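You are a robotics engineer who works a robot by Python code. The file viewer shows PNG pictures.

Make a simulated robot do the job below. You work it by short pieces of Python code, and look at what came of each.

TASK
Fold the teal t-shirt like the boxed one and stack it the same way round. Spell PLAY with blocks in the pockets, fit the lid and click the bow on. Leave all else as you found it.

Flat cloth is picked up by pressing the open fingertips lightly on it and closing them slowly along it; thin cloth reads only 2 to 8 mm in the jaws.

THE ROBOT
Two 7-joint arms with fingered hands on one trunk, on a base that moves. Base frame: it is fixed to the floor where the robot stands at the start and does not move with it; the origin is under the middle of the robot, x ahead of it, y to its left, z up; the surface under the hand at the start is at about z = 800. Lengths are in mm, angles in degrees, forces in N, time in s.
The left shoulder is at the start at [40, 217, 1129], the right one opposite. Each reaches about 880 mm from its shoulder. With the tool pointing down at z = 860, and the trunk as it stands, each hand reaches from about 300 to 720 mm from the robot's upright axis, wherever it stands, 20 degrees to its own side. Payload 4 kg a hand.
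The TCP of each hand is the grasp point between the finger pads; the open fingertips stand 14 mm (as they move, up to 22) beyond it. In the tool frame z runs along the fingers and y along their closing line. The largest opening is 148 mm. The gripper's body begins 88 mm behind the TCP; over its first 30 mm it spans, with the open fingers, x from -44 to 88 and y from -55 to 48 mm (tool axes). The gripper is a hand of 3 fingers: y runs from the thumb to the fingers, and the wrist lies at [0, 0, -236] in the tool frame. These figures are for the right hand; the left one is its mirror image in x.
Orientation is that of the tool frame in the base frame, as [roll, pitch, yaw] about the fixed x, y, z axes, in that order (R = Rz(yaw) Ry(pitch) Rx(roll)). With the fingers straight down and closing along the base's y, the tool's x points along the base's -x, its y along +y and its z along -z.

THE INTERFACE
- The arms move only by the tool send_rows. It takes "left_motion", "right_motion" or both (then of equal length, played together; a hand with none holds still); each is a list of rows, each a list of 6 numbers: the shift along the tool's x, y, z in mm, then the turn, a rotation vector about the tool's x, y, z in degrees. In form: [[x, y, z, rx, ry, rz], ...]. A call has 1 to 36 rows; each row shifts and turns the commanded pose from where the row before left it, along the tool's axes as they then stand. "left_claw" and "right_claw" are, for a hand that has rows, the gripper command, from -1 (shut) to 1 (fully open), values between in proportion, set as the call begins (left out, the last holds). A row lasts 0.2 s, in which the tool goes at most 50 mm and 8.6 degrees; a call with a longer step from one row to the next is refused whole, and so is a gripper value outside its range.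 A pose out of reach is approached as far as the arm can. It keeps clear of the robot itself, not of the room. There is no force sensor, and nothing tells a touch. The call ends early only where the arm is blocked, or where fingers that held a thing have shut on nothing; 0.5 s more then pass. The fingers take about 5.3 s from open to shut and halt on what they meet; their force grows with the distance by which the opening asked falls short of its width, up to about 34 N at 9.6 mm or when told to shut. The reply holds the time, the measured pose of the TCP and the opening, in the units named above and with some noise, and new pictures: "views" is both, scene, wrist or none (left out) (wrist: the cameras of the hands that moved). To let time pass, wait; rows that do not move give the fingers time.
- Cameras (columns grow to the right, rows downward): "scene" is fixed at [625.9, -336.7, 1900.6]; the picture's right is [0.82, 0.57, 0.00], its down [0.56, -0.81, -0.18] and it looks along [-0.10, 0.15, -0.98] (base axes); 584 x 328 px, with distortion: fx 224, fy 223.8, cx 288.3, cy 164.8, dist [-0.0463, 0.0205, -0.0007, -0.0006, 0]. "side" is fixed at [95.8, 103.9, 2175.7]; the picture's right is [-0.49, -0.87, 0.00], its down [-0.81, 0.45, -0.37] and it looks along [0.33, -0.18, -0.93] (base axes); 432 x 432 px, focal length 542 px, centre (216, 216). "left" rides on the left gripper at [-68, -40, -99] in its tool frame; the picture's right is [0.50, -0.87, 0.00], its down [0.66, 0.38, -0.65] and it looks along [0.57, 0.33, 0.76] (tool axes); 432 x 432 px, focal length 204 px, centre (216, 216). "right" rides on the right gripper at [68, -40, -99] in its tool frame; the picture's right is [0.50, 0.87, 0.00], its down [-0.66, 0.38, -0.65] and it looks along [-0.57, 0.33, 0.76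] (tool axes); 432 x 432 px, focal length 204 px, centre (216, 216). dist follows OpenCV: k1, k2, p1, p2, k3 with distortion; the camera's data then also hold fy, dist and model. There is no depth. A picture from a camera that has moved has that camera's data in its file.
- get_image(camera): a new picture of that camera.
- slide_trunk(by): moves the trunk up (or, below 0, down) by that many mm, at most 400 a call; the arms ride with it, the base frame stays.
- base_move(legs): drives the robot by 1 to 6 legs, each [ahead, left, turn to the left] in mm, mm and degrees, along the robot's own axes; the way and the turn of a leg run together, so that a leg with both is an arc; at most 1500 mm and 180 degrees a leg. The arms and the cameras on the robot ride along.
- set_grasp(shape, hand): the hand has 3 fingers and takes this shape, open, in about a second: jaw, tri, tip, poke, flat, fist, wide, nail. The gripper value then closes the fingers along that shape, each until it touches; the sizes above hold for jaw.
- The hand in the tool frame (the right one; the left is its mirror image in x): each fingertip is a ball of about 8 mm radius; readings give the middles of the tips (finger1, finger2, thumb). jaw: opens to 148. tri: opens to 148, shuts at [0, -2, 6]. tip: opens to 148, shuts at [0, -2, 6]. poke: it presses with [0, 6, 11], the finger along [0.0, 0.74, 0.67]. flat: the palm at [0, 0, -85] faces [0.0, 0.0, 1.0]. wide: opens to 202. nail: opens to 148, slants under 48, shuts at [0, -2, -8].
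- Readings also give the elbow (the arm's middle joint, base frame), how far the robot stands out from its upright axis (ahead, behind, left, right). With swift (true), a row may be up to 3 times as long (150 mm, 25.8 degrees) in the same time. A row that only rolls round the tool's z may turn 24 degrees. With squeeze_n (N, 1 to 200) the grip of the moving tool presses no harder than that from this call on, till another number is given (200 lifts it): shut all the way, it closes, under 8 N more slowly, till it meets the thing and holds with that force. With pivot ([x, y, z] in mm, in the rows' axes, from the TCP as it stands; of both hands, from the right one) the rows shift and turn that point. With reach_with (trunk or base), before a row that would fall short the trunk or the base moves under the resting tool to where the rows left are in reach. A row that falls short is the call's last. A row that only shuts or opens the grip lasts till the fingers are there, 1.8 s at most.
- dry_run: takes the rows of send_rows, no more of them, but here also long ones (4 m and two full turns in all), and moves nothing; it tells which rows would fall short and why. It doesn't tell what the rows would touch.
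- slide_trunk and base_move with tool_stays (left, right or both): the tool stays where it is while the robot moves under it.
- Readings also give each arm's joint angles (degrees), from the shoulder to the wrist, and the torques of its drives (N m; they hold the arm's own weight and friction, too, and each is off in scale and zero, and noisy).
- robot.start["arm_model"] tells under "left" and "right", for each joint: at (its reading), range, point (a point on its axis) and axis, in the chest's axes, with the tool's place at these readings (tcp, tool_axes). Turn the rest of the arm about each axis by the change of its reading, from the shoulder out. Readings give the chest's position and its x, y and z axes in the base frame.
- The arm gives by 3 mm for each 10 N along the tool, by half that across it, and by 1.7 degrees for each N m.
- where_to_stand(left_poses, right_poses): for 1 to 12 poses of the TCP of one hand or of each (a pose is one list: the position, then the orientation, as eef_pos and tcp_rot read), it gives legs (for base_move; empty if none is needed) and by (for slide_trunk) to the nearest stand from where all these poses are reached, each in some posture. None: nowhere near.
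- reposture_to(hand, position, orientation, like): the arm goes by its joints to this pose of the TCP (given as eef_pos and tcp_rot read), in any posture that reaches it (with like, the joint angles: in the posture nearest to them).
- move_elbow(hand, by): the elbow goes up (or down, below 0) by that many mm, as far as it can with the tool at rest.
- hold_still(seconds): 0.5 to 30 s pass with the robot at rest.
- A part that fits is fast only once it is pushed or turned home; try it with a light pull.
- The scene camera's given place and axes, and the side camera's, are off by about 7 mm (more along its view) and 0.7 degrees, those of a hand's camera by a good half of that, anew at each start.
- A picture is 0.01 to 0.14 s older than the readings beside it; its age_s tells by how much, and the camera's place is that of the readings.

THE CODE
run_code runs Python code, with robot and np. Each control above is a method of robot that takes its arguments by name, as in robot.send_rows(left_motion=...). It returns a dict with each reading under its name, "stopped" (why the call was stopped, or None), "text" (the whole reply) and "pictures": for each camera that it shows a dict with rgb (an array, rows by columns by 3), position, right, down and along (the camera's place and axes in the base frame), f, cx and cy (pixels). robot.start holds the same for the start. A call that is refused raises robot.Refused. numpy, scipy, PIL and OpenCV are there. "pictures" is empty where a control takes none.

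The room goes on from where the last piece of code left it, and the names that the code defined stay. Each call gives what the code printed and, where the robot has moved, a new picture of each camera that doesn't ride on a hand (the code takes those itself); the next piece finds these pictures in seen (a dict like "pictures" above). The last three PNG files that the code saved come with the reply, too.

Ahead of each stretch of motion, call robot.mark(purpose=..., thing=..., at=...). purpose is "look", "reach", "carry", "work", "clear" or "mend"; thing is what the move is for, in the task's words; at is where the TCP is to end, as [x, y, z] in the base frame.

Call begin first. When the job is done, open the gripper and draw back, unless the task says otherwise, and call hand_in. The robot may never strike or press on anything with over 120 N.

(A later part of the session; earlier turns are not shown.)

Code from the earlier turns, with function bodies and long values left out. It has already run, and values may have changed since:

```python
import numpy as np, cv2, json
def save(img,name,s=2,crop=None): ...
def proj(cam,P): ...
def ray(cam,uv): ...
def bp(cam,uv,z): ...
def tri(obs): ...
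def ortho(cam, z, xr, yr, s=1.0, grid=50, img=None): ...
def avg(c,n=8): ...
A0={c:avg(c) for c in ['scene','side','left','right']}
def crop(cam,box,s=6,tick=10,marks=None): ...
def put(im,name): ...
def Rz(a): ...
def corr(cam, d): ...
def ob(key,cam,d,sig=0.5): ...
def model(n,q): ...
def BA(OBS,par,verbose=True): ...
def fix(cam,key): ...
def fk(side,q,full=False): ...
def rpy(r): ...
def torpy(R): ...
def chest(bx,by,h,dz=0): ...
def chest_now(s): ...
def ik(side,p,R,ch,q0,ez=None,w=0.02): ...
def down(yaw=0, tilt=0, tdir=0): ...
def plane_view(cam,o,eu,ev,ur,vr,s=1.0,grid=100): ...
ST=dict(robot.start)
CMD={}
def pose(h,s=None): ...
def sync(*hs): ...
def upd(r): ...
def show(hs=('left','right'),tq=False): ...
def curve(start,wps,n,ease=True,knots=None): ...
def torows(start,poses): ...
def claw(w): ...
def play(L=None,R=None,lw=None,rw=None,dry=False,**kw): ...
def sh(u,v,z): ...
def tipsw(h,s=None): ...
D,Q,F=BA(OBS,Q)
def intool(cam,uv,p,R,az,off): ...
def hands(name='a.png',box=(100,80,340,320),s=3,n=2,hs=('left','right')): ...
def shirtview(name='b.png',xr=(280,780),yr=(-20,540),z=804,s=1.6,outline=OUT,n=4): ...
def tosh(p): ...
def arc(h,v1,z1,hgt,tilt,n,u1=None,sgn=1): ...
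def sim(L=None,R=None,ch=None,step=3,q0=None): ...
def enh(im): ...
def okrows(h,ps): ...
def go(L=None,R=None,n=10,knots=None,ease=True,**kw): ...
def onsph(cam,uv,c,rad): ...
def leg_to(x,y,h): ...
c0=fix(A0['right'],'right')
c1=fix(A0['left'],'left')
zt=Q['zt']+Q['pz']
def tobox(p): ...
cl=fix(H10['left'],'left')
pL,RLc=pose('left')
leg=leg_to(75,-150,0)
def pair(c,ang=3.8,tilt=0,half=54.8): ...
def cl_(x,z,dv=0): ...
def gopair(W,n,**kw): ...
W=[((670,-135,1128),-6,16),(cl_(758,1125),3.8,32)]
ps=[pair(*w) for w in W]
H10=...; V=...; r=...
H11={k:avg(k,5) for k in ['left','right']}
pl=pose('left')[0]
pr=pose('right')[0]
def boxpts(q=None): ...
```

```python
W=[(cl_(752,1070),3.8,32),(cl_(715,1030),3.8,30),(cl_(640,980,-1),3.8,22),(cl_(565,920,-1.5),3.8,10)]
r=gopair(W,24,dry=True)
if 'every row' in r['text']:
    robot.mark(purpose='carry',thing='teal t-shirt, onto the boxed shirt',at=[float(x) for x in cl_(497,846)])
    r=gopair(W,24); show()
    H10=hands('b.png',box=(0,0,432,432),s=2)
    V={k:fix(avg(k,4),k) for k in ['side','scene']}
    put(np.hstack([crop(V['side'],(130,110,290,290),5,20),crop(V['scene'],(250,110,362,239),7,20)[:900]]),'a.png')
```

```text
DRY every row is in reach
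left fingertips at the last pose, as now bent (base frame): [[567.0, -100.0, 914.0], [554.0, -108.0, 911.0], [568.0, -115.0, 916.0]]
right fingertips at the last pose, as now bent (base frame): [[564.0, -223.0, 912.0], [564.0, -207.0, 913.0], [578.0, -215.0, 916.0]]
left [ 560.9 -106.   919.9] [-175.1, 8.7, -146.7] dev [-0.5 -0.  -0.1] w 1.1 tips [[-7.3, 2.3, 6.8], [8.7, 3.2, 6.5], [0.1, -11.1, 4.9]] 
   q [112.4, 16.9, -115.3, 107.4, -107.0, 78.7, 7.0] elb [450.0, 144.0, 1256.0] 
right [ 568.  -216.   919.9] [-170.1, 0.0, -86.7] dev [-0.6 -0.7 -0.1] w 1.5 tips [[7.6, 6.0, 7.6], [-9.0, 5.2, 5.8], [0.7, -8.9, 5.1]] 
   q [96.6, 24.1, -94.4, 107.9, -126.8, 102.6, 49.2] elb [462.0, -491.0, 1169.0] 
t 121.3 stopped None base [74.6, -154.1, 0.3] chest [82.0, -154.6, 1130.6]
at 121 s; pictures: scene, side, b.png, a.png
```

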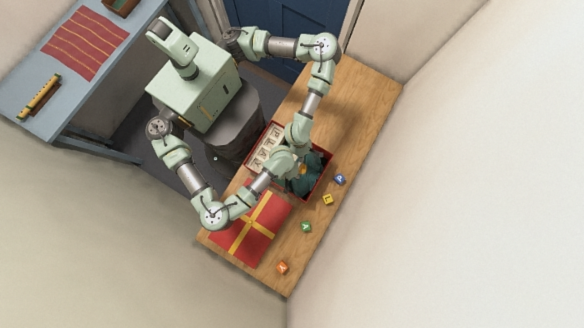

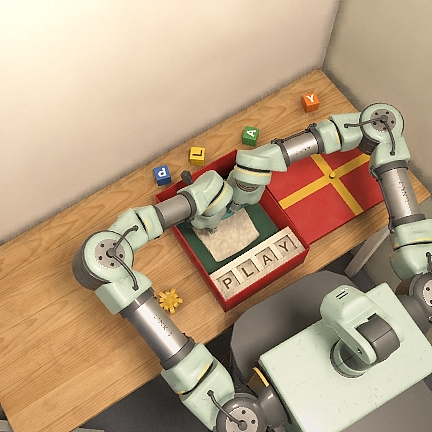

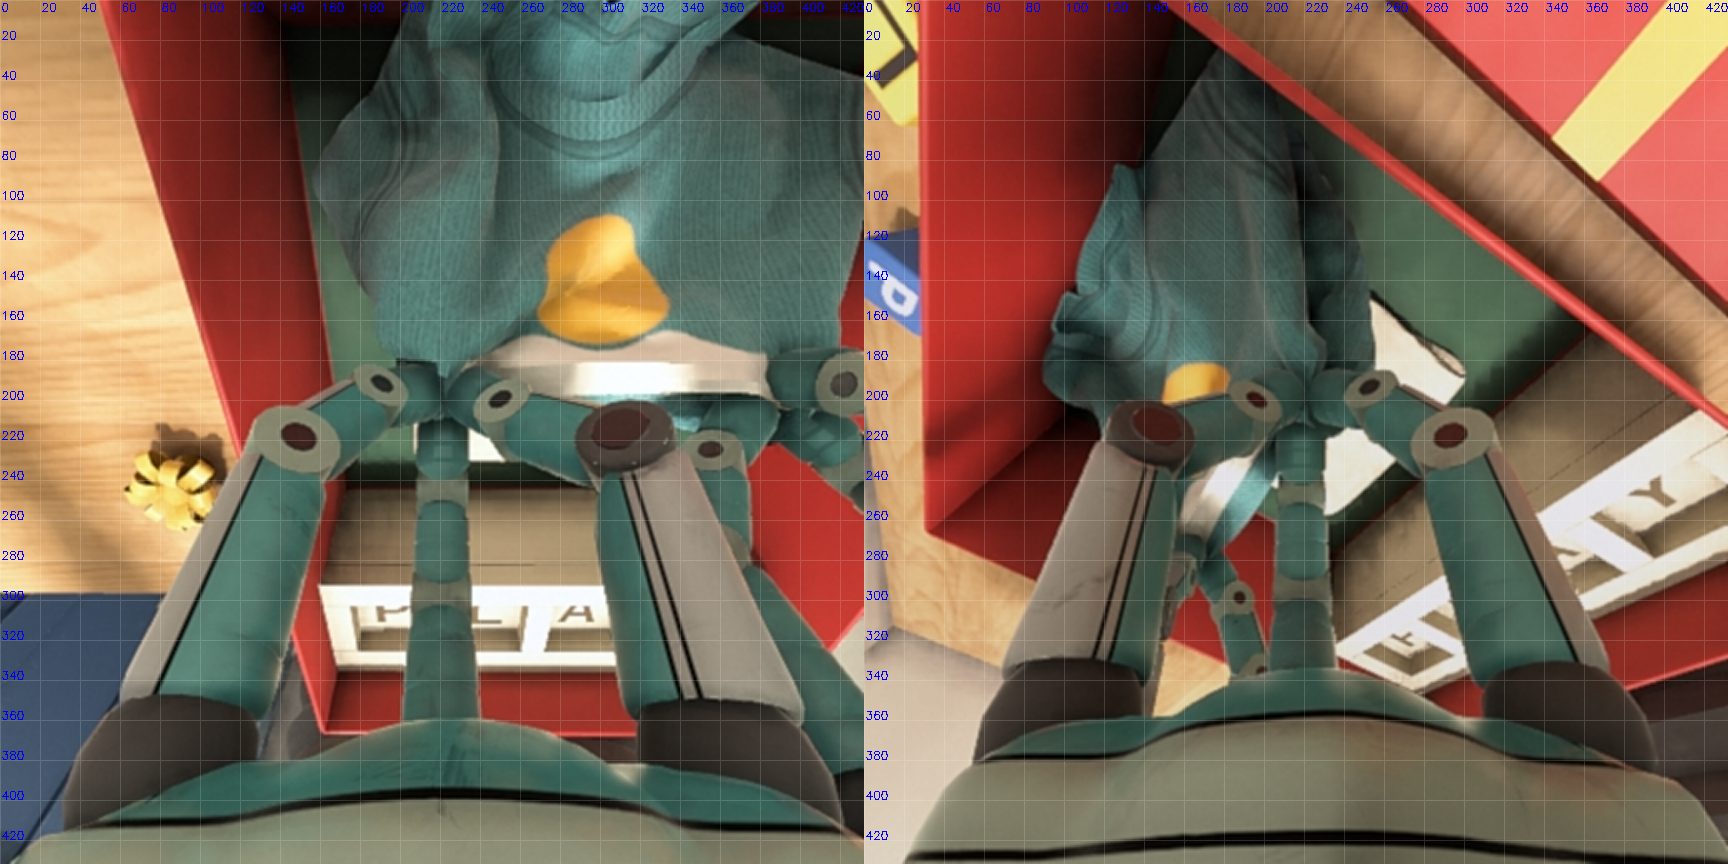

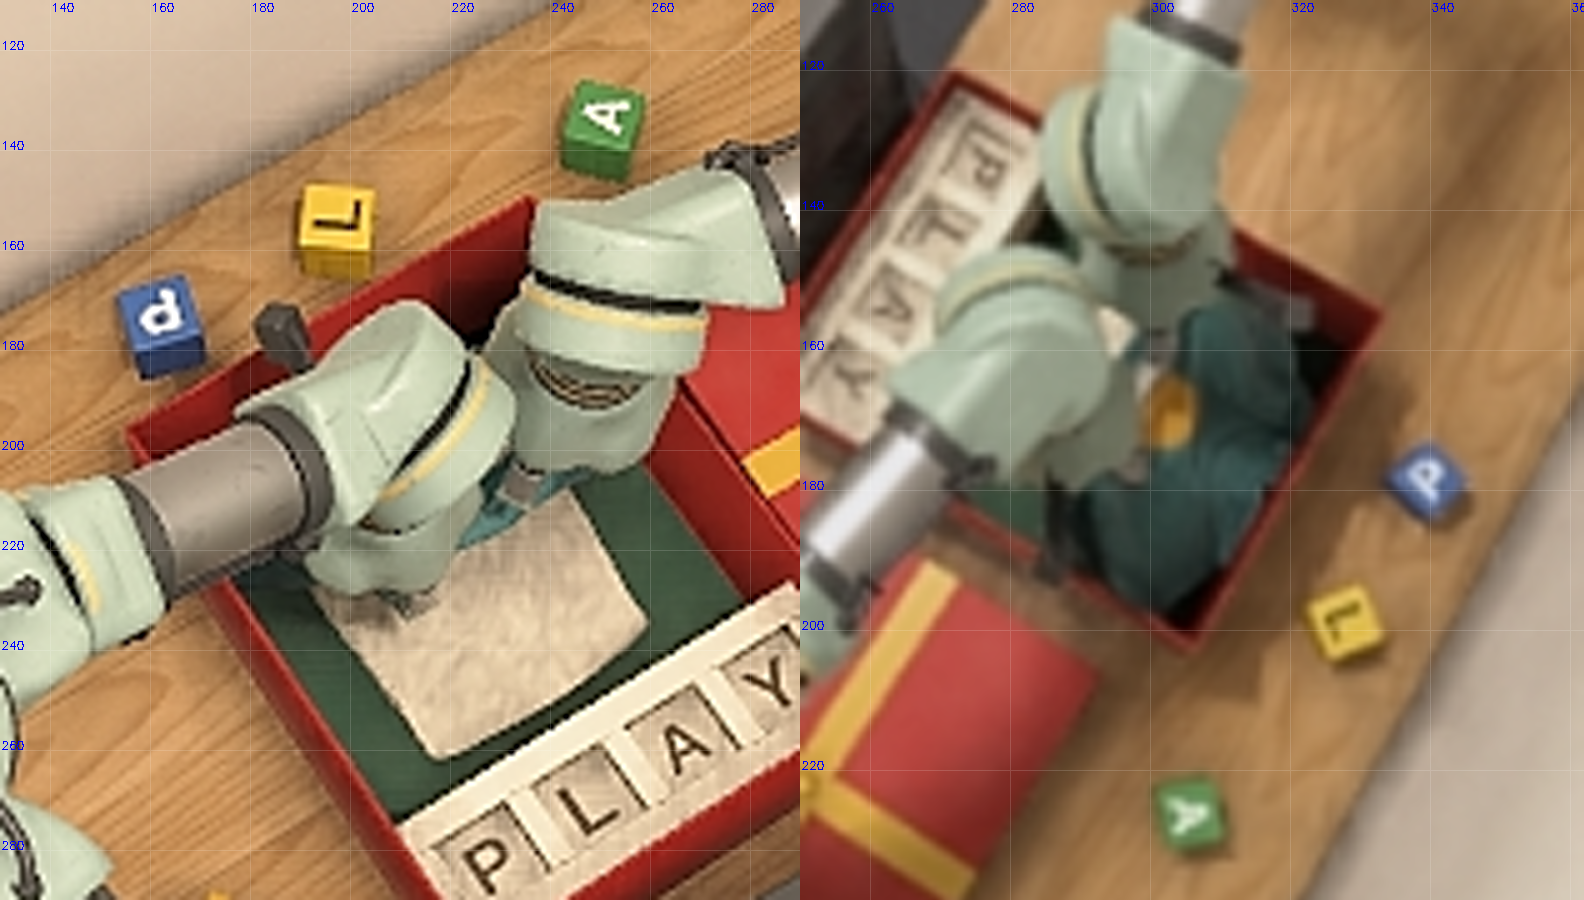

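```python
W=[(cl_(525,885,-1),3.8,2),(cl_(500,862,0),3.8,-3),(cl_(497,848,0),3.8,-5)]
r=gopair(W,14); show()
H10=hands('b.png',box=(0,0,432,432),s=2)
def boxview(name='a.png',z=825,n=5):
    V={k:fix(avg(k,n),k) for k in ['side','scene']}; ims=[]
    xr=(420,720); yr=(-310,-20); s=2.8
    for k in V:
        im=ortho(V[k],z,xr,yr,s); im=np.clip(255*(im/255.)**0.7,0,255).astype(np.uint8)
        pts=np.array([[(yr[1]-F[n][1])*s,(xr[1]-F[n][0])*s] for n in ['c_nl','c_sL','c_nL','c_nR','c_sR','c_nr']]).astype(np.int32)
        cv2.polylines(im,[pts],True,(255,0,255),1); ims.append(im)
    put(np.hstack(ims),name); return V
V=boxview()
```

```text
left [ 493.  -108.6  848.9] [177.4, -4.4, -147.0] dev [-0.4  0.3  0.9] w 1.3 tips [[-7.3, 2.3, 6.8], [8.7, 3.2, 6.5], [0.1, -11.1, 4.9]] 
   q [103.3, 16.7, -116.3, 108.3, -100.4, 76.9, 5.9] elb [466.0, 144.1, 1201.0] 
right [ 500.7 -218.2  849.6] [174.9, 0.1, -86.6] dev [0.1 0.  1.6] w 1.8 tips [[7.6, 6.0, 7.6], [-9.0, 5.2, 5.8], [-0.5, -7.4, 5.2]] 
   q [87.9, 24.0, -95.6, 108.7, -121.1, 102.7, 49.5] elb [464.0, -490.0, 1116.0] 
t 124.5 stopped None base [74.6, -154.1, 0.3] chest [81.7, -154.6, 1130.7]
at 125 s; pictures: scene, side, b.png, a.png
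```

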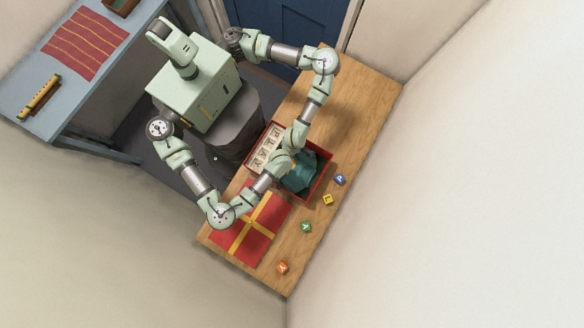

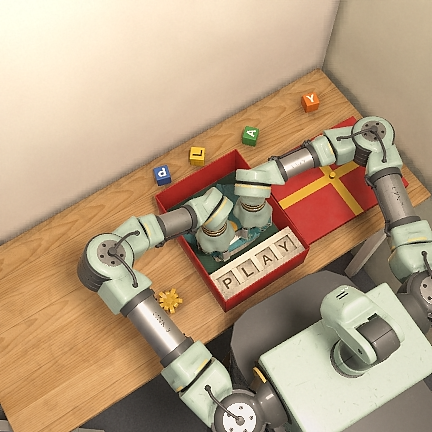

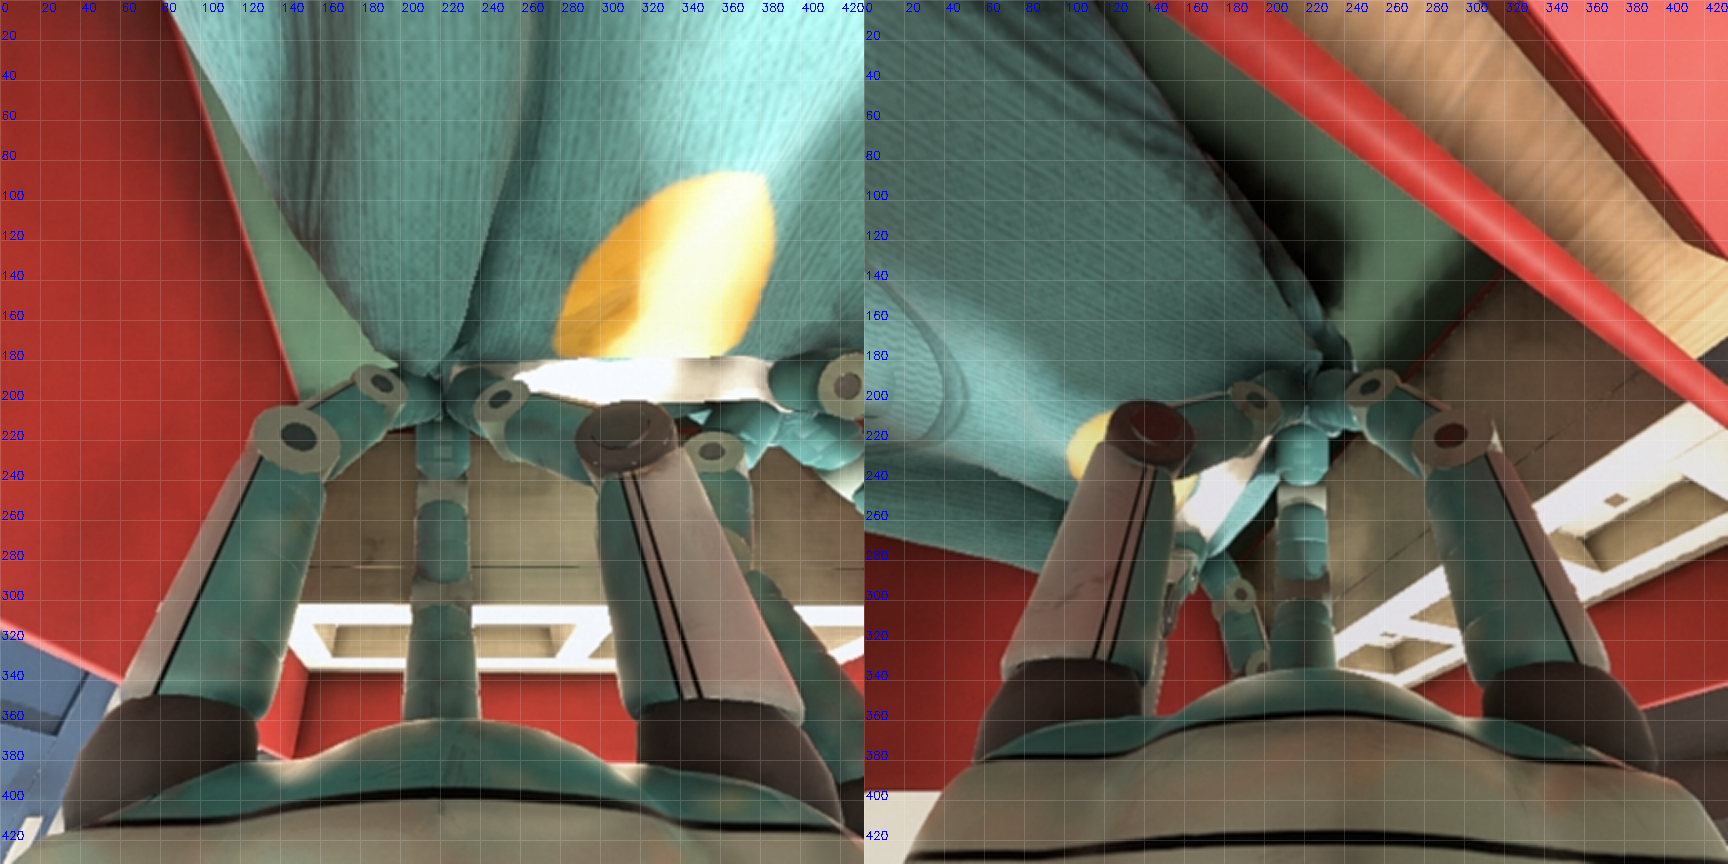

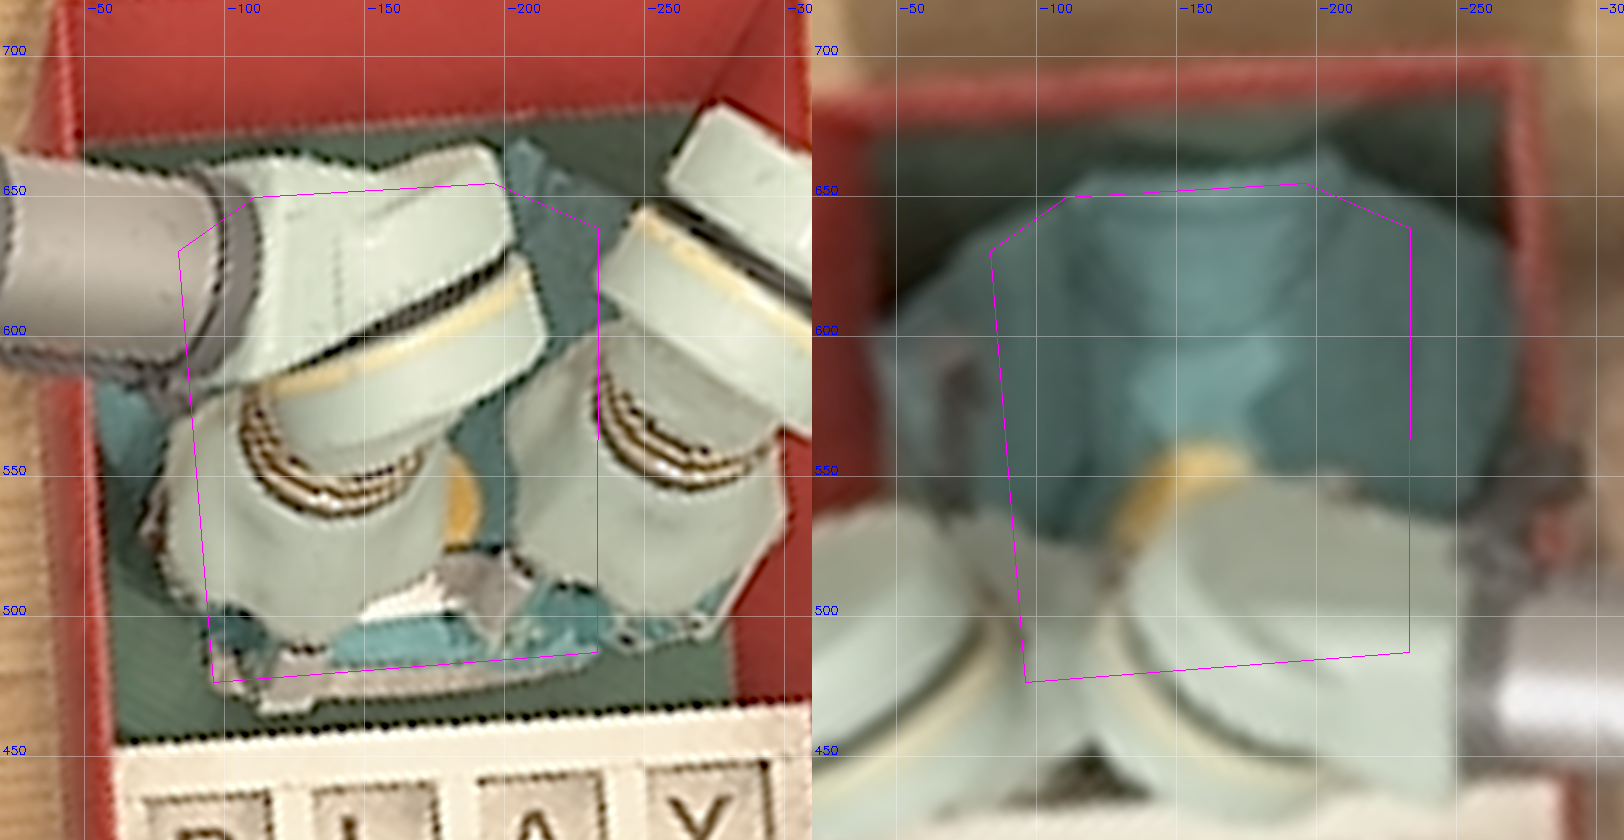

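```python
Vs=fix(avg('scene',24),'scene')
def gam(im,g=0.6): return np.clip(255*(im/255.)**g,0,255).astype(np.uint8)
im=ortho(Vs,830,(470,720),(-300,-20),3.6,grid=0)
put(enh(gam(im)),'a.png')
H11={k:avg(k,5) for k in ['left','right']}
put(np.hstack([enh(gam(crop(H11[k],(0,0,432,300),2,40),0.8)) for k in H11]),'b.png')
```

```text
at 125 s; pictures: a.png, b.png
```

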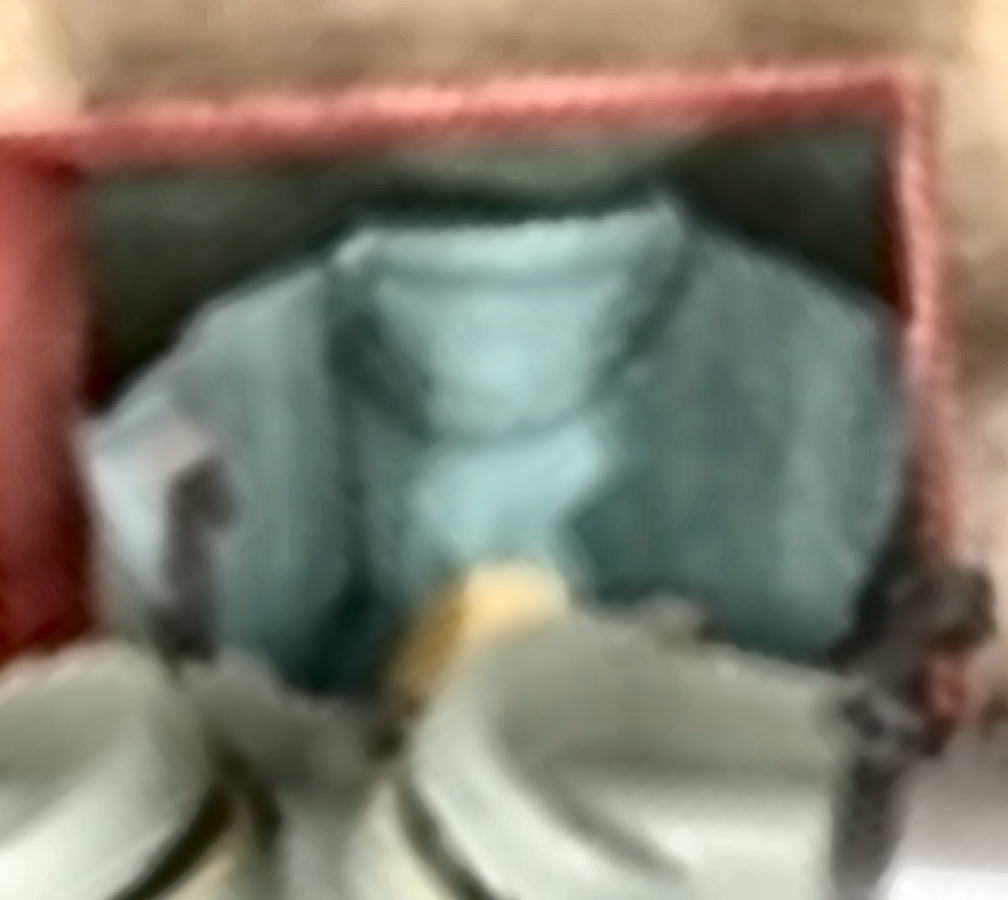

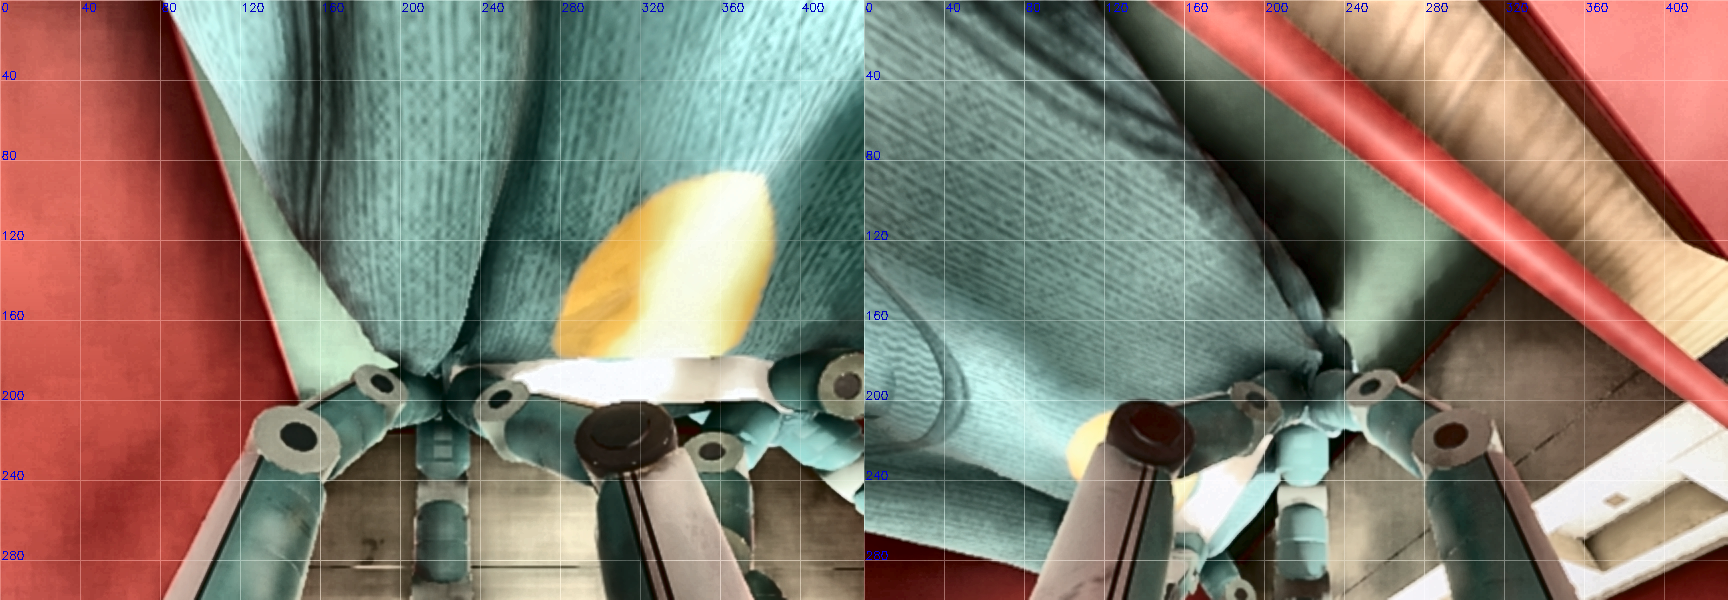

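```python
W=[(cl_(515,900),3.8,0),(cl_(560,1000),3.8,0),(cl_(545,1125,10),3.8,0)]
r=gopair(W,20,dry=True)
ch=chest(60,55,10); qq={h:np.array(ST[h+'_joint angles']) for h in('left','right')}
for c,t in [((480,250,1100),0),((375,265,1000),-30),((470,265,930),-25),((560,265,835),-10)]:
    a,b=pair(c,0,t)
    for h,tt in(('left',a),('right',b)):
        qq[h],e,pts=ik(h,tt[0],tt[1],ch,qq[h]); print(' ',h,c,np.round(qq[h]),round(e,1),np.round(pts[3]),np.round(pts[5]))
```

```text
DRY every row is in reach
left fingertips at the last pose, as now bent (base frame): [[545.0, -90.0, 1118.0], [533.0, -98.0, 1118.0], [547.0, -105.0, 1120.0]]
right fingertips at the last pose, as now bent (base frame): [[543.0, -213.0, 1118.0], [543.0, -197.0, 1119.0], [556.0, -205.0, 1119.0]]
  left (480, 250, 1100) [ 132.   33. -114.   99.  -89.  105.  -46.] 0.0 [ 273.  493. 1335.] [ 480.  305. 1336.]
  right (480, 250, 1100) [ 114.    2.  -85.   82. -109.  122.   50.] 0.0 [ 462.  -78. 1282.] [ 480.  195. 1336.]
  left (375, 265, 1000) [ 121.   35. -122.  106.  -82.  112.  -50.] 0.0 [ 301.  509. 1279.] [ 493.  320. 1204.]
  right (375, 265, 1000) [ 92.   1. -79.  87. -98. 119.  61.] 0.0 [ 492.  -64. 1151.] [ 493.  210. 1204.]
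  left (470, 265, 930) [ 111.   27. -124.   87.  -86.  107.  -57.] 0.0 [ 353.  471. 1236.] [ 570.  320. 1144.]
  right (470, 265, 930) [  91.    0.  -90.   70. -103.  117.   43.] 0.0 [ 491.  -58. 1139.] [ 570.  210. 1144.]
  left (560, 265, 835) [ 100.   23. -121.   77.  -93.   88.  -51.] 0.0 [ 379.  454. 1172.] [ 601.  320. 1067.]
  right (560, 265, 835) [  86.   -3.  -96.   59. -113.  104.   39.] 0.0 [ 486.  -42. 1101.] [ 601.  210. 1067.]
at 125 s; pictures: scene, side
```

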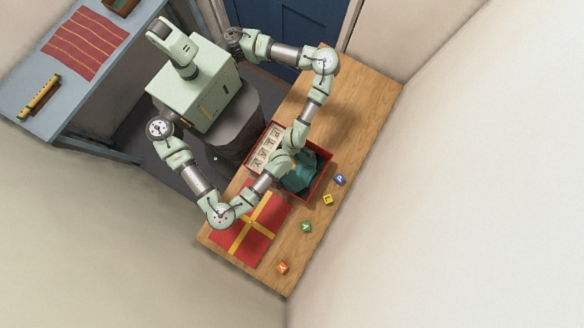

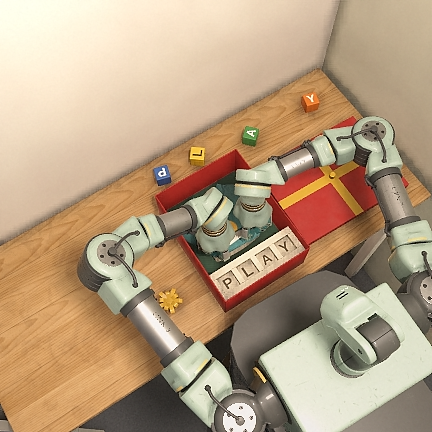

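```python
robot.mark(purpose='mend',thing='teal t-shirt, lift out to refold the shoulders',at=[float(x) for x in cl_(545,1125,10)])
r=gopair(W,20); show()
H10=hands('b.png',box=(0,0,432,432),s=2)
V={k:fix(avg(k,4),k) for k in ['side','scene']}
put(np.hstack([crop(V['side'],(130,110,290,290),5,20),crop(V['scene'],(250,110,362,239),7,20)[:900]]),'a.png')
```

```text
left [ 541.   -95.5 1124.9] [179.7, 0.2, -147.1] dev [-0.4  0.2 -0.1] w 1.3 tips [[-7.3, 2.3, 6.8], [8.7, 3.2, 6.5], [0.1, -11.1, 4.9]] 
   q [131.1, 16.9, -109.0, 88.8, -84.6, 105.5, -26.7] elb [391.0, 143.0, 1359.0] 
right [ 547.8 -205.6 1125.3] [179.9, 0.0, -86.6] dev [-0.8 -0.5  0.3] w 1.8 tips [[7.6, 6.0, 7.6], [-9.0, 5.2, 5.8], [-0.5, -7.4, 5.2]] 
   q [119.5, 18.2, -91.3, 87.0, -104.9, 122.8, 25.1] elb [429.0, -454.0, 1306.0] 
t 129.1 stopped None base [74.6, -154.1, 0.3] chest [81.6, -154.4, 1130.6]
at 130 s; pictures: scene, side, b.png, a.png
```

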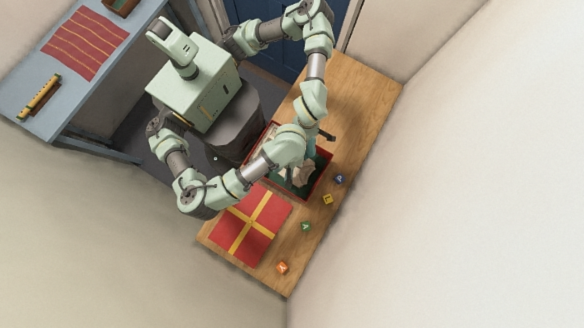

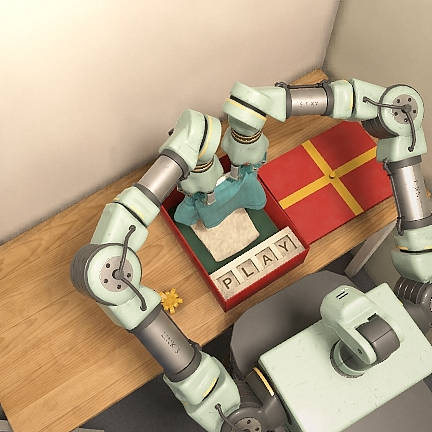

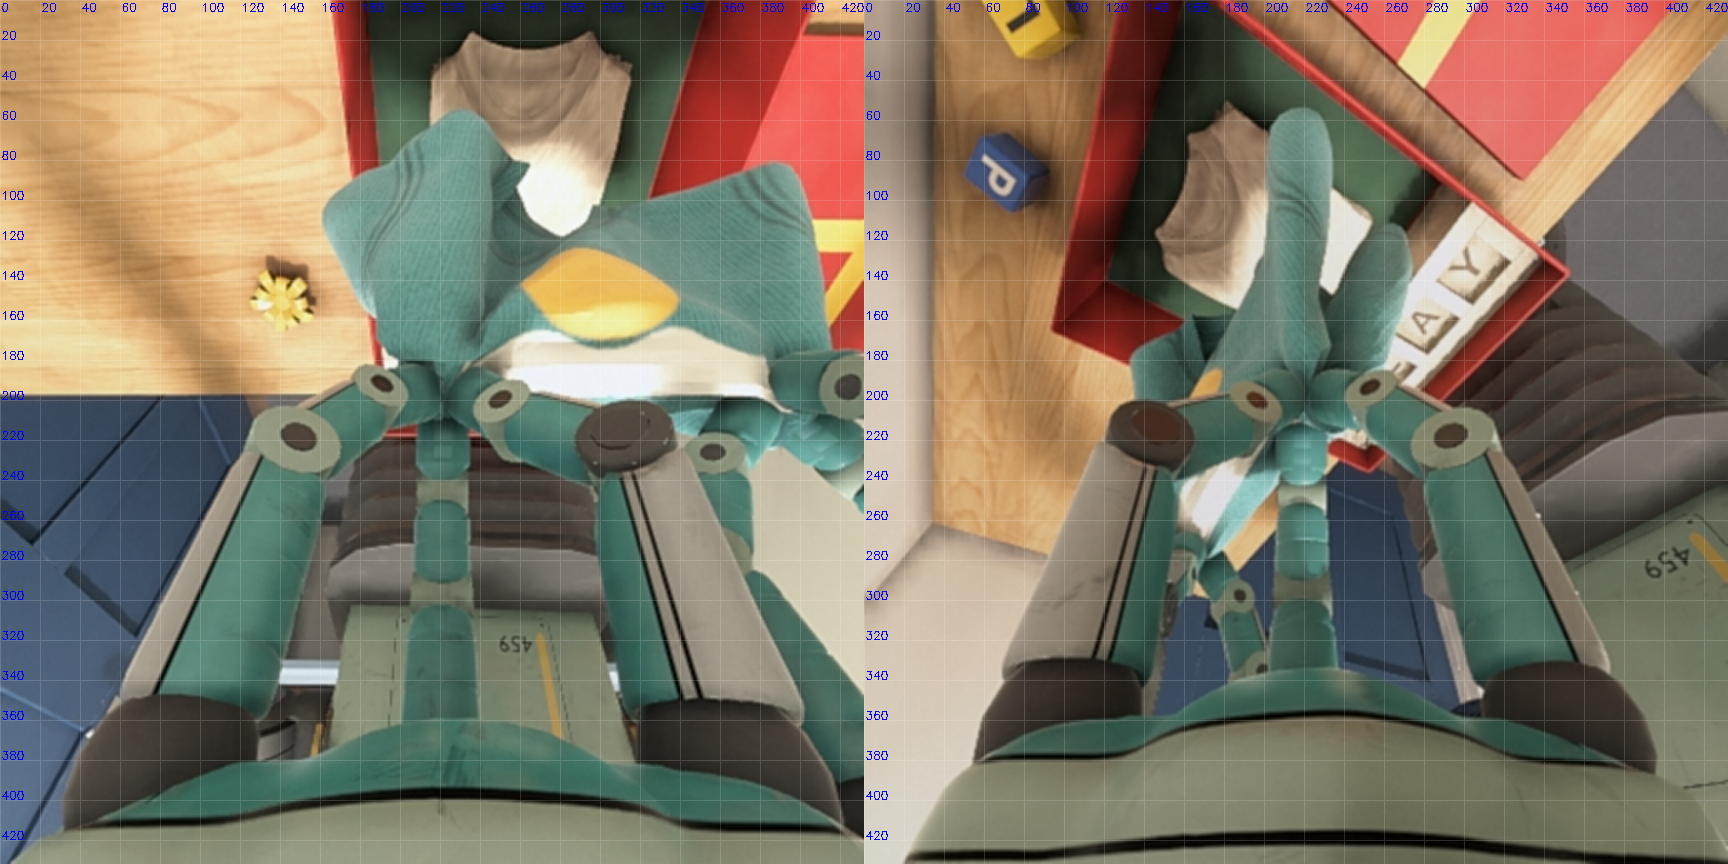

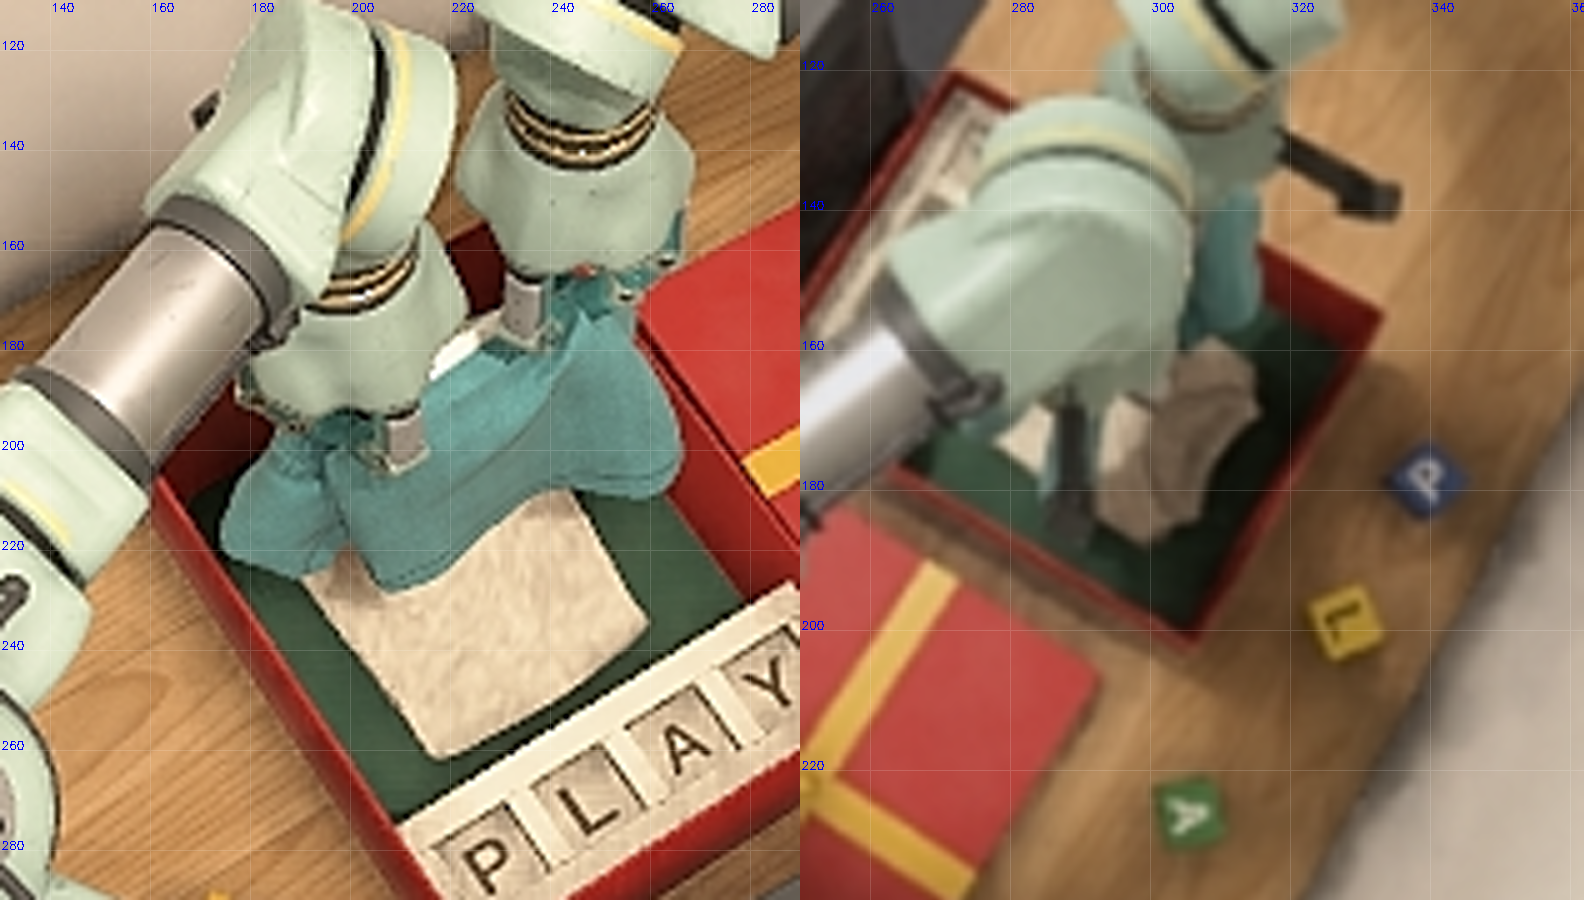

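```python
leg=leg_to(52,35,10); print(leg)
robot.mark(purpose='mend',thing='teal t-shirt, back to the table',at=[515.,118.,1125.])
r=upd(robot.base_move(legs=[leg])); sync(); show()
W=[((440,215,1105),4,-15),((380,245,1040),0,-32)]
ps=[pair(*w) for w in W]; sim(curve(CMD['left'],[p[0] for p in ps],10),curve(CMD['right'],[p[1] for p in ps],10),step=5)
r=gopair(W,14,dry=True)
```

```text
[-5.541108596737009, 190.59280840609952, 9.7]
left [ 501.   173.5 1124.9] [180.0, -0.1, -137.3] dev [0. 0. 0.] w 1.3 tips [[-7.3, 2.3, 6.8], [8.7, 3.2, 6.5], [0.1, -11.1, 4.9]] 
   q [131.0, 17.0, -108.9, 88.9, -84.5, 105.4, -26.5] elb [313.0, 382.0, 1359.0] 
right [ 526.9   66.7 1125.1] [179.9, -0.1, -76.8] dev [0. 0. 0.] w 1.8 tips [[7.6, 6.0, 7.6], [-9.0, 5.2, 5.8], [-0.5, -7.4, 5.2]] 
   q [119.5, 18.2, -91.3, 87.1, -104.9, 122.8, 25.2] elb [452.0, -200.0, 1306.0] 
t 132.3 stopped None base [53.4, 33.2, 10.3] chest [58.8, 37.4, 1130.6]
4 left [ 444.  263. 1109.] [ 131.   28. -115.   93.  -83.  116.  -48.] 0.0 elb [ 286.  449. 1342.] wr [ 498.  267. 1338.]
4 right [ 454.  153. 1109.] [114.   5. -87.  78. -99. 126.  39.] 0.0 elb [ 461. -112. 1282.] wr [ 508.  157. 1338.]
9 left [ 380.  300. 1040.] [ 124.   32. -122.  100.  -82.  121.  -58.] 0.0 elb [ 296.  476. 1300.] wr [ 505.  300. 1240.]
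9 right [ 380.  190. 1040.] [ 98.   1. -81.  82. -92. 120.  56.] 0.0 elb [ 483.  -84. 1189.] wr [ 505.  190. 1240.]
DRY every row is in reach
left fingertips at the last pose, as now bent (base frame): [[381.0, 304.0, 1032.0], [370.0, 297.0, 1039.0], [382.0, 289.0, 1033.0]]
right fingertips at the last pose, as now bent (base frame): [[372.0, 182.0, 1037.0], [373.0, 198.0, 1037.0], [384.0, 189.0, 1031.0]]
at 134 s; pictures: scene, side
```

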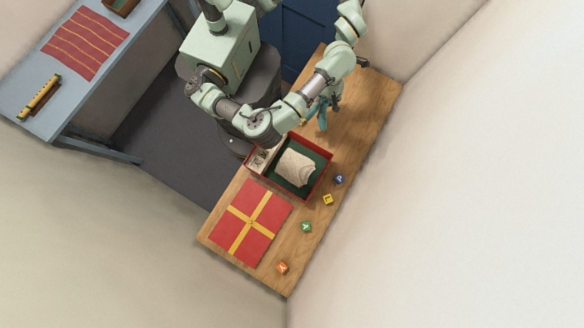

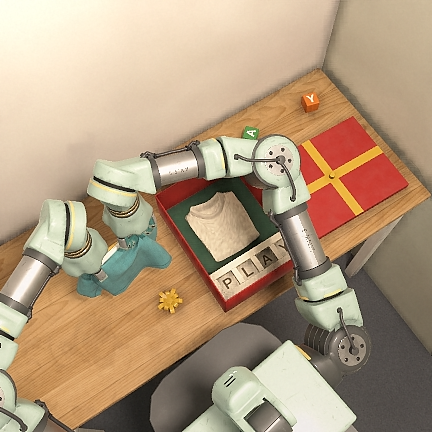

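```python
W=[((440,215,1100),4,-15),((368,245,1030),0,-32),((362,245,992),0,-32)]
robot.mark(purpose='mend',thing='teal t-shirt, lay it back up on the table',at=[538.,245.,828.])
r=gopair(W,16); show()
H10=hands('b.png',box=(0,0,432,432),s=2)
V={k:fix(avg(k,4),k) for k in ['side','scene']}
put(np.hstack([crop(V['side'],(30,252,190,432),5,20),crop(V['scene'],(270,20,382,149),7,20)[:900]]),'a.png')
```

```text
left [362.2 298.4 991.9] [162.9, -27.6, -146.8] dev [ 0.2 -1.4 -0.1] w 1.3 tips [[-7.3, 2.3, 6.8], [8.7, 3.2, 6.5], [0.1, -11.1, 4.9]] 
   q [118.9, 35.4, -120.2, 107.8, -83.0, 113.0, -48.5] elb [299.0, 492.0, 1271.0] 
right [362.5 188.8 991.7] [148.1, -0.2, -90.3] dev [ 0.5 -1.4 -0.3] w 1.8 tips [[7.6, 6.0, 7.6], [-9.0, 5.2, 5.8], [-0.5, -7.4, 5.2]] 
   q [91.8, 1.8, -80.9, 89.0, -95.1, 115.0, 63.4] elb [488.0, -89.0, 1149.0] 
t 138.8 stopped None base [53.5, 33.0, 10.3] chest [59.0, 37.1, 1132.6]
at 139 s; pictures: scene, side, b.png, a.png
```

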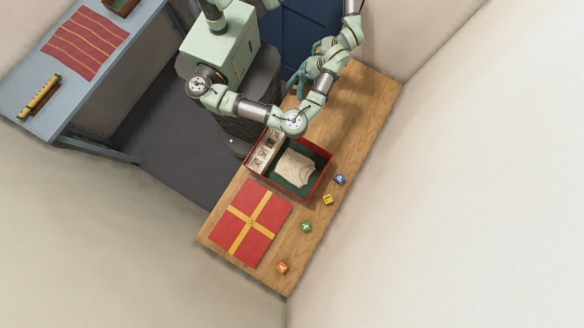

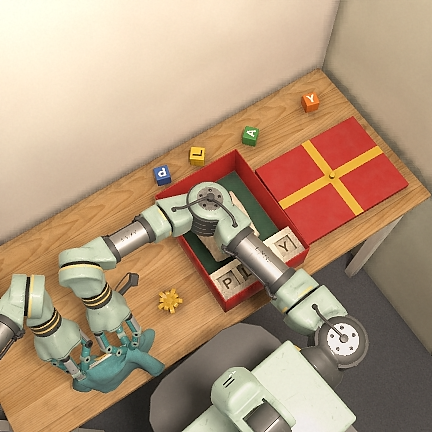

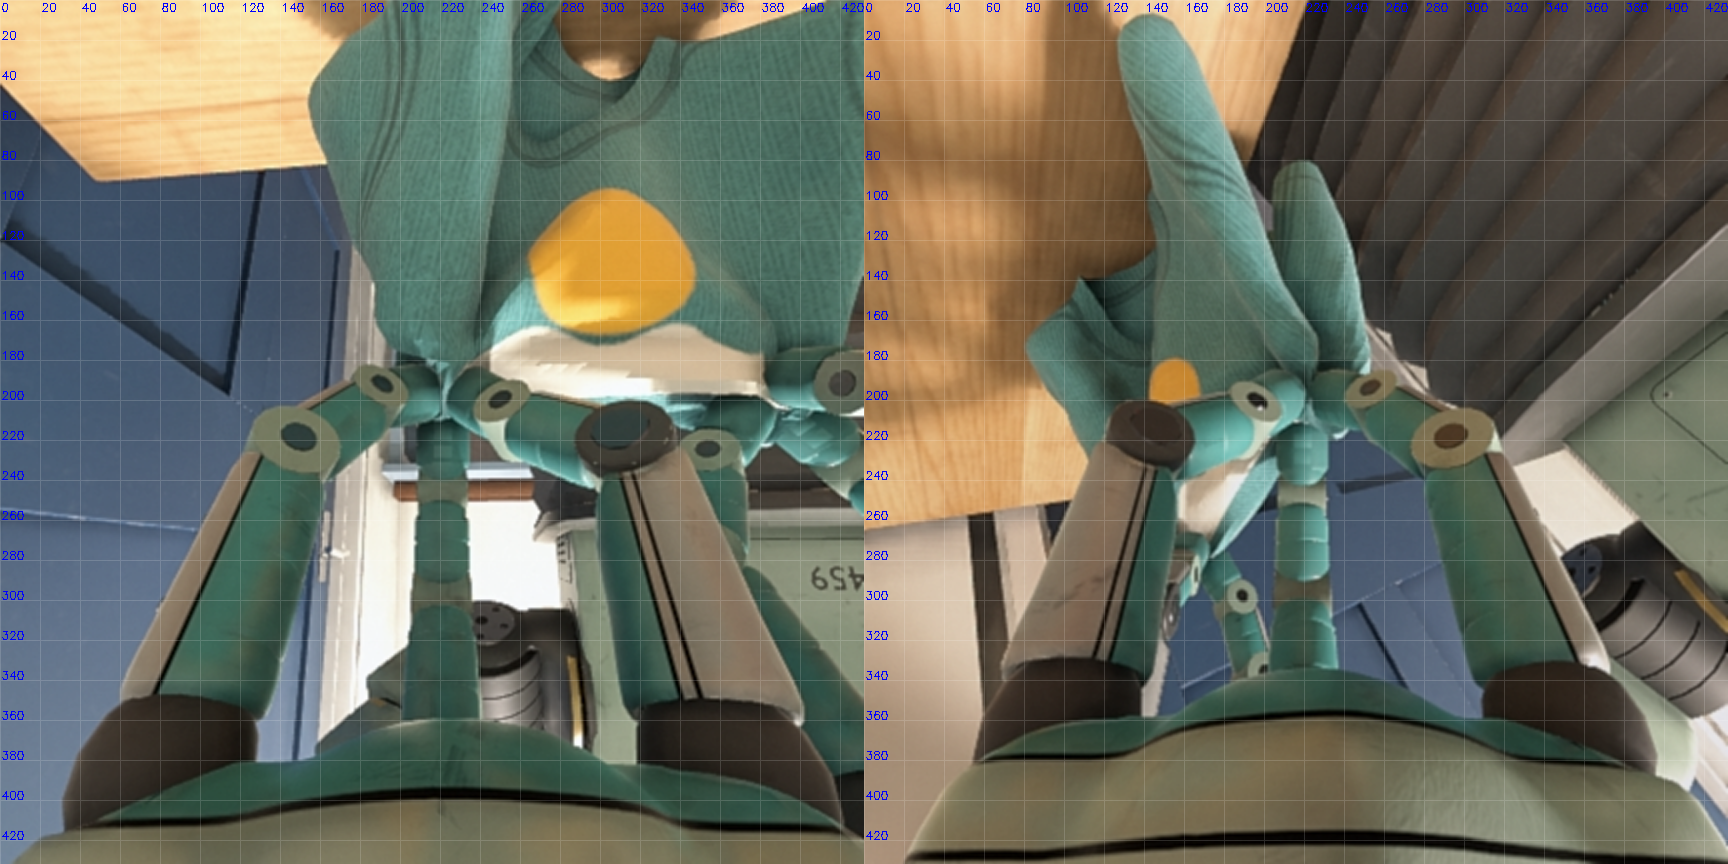

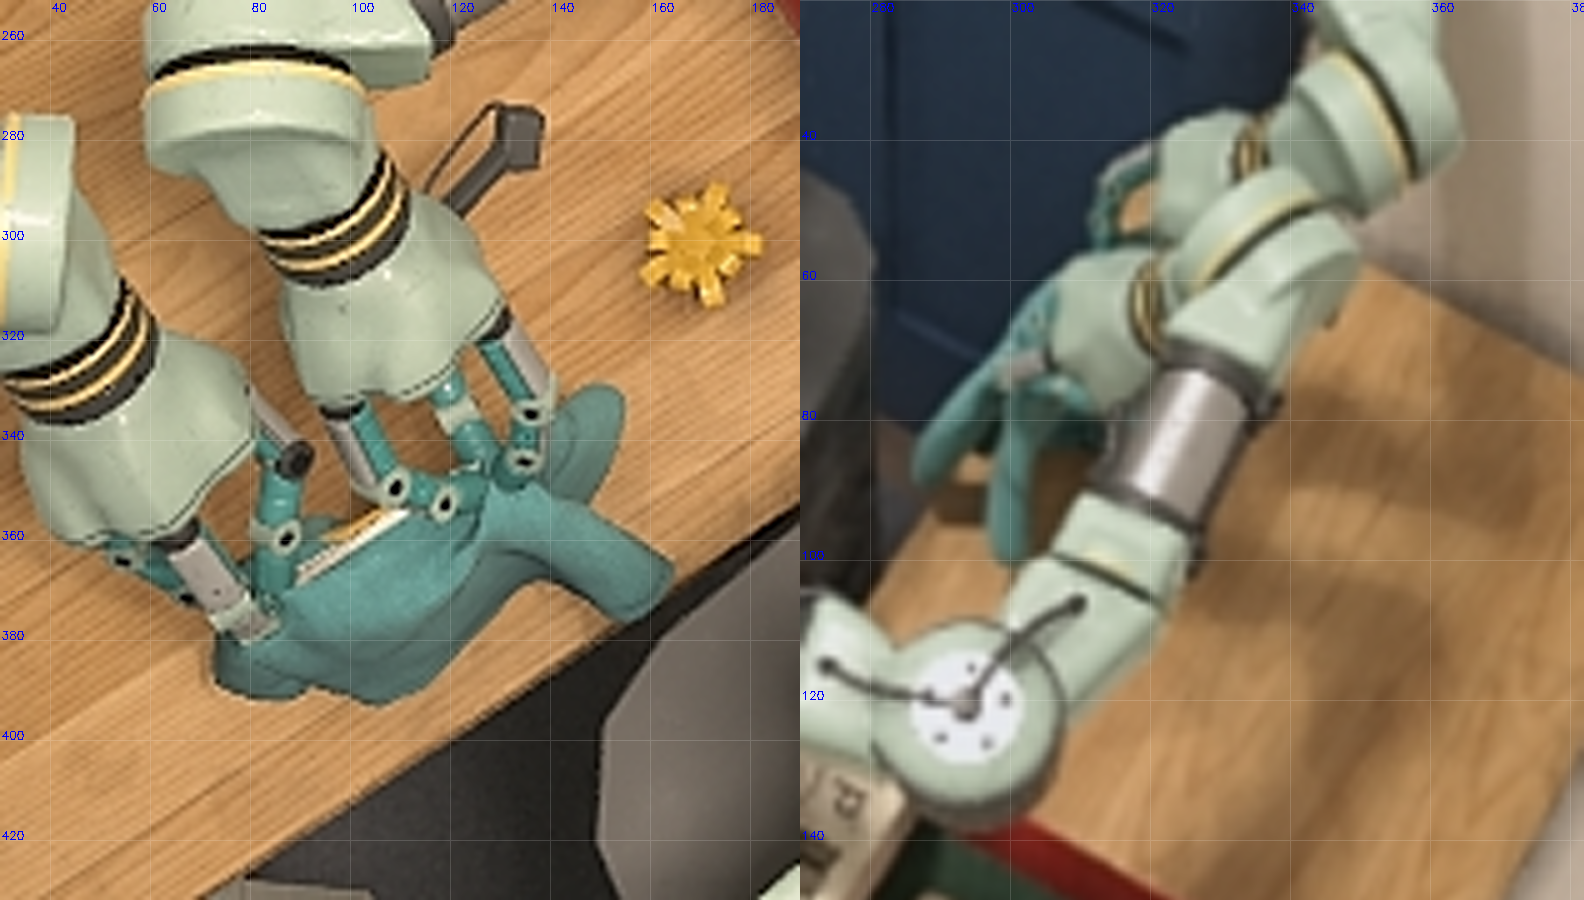

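```python
W=[((372,245,974),0,-32),((425,245,952),0,-30),((490,245,905),0,-24),((535,245,858),0,-16),((550,245,830),0,-10)]
ps=[pair(*w) for w in W]; sim(curve(CMD['left'],[p[0] for p in ps],10),curve(CMD['right'],[p[1] for p in ps],10),step=3)
r=gopair(W[:3],14); show()
H10=hands('b.png',box=(0,0,432,432),s=2)
V=shirtview('a.png',outline=None)
```

```text
2 left [412. 300. 957.] [ 114.   30. -122.   96.  -85.  111.  -54.] 0.0 elb [ 330.  471. 1249.] wr [ 532.  300. 1160.]
2 right [412. 190. 957.] [ 91.   2. -87.  79. -97. 116.  51.] 0.0 elb [ 488.  -85. 1144.] wr [ 532.  190. 1160.]
5 left [491. 300. 904.] [ 106.   24. -123.   80.  -89.  106.  -59.] 0.0 elb [ 363.  439. 1213.] wr [ 586.  300. 1119.]
5 right [491. 190. 904.] [  91.   -1.  -94.   64. -102.  114.   38.] 0.0 elb [ 484.  -69. 1135.] wr [ 586.  190. 1120.]
8 left [543. 300. 845.] [ 100.   23. -120.   76.  -94.   93.  -53.] 0.0 elb [ 373.  435. 1175.] wr [ 596.  300. 1074.]
8 right [543. 190. 845.] [  87.   -2.  -97.   59. -109.  104.   38.] 0.0 elb [ 481.  -62. 1111.] wr [ 596.  190. 1074.]
9 left [550. 300. 830.] [  98.   24. -120.   78.  -96.   88.  -50.] 0.0 elb [ 372.  439. 1167.] wr [ 591.  300. 1062.]
9 right [550. 190. 830.] [  86.   -2.  -98.   60. -112.  102.   41.] 0.0 elb [ 481.  -63. 1104.] wr [ 591.  190. 1062.]
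left [490.8 298.3 905. ] [167.6, -20.5, -148.6] dev [ 0.8 -1.5  0. ] w 1.3 tips [[-7.3, 2.3, 6.8], [8.7, 3.2, 6.5], [0.1, -11.1, 4.9]] 
   q [106.7, 24.6, -121.9, 82.4, -89.4, 105.9, -57.8] elb [360.0, 440.0, 1217.0] 
right [491.3 188.7 905.1] [155.9, -0.4, -90.3] dev [ 1.3 -1.5  0.1] w 1.8 tips [[7.6, 6.0, 7.6], [-9.0, 5.2, 5.8], [-0.5, -7.4, 5.2]] 
   q [91.2, -0.6, -94.3, 65.2, -101.3, 113.4, 38.7] elb [485.0, -74.0, 1139.0] 
t 142.2 stopped None base [53.5, 33.0, 10.3] chest [59.8, 37.0, 1132.6]
at 142 s; pictures: scene, side, b.png, a.png
```

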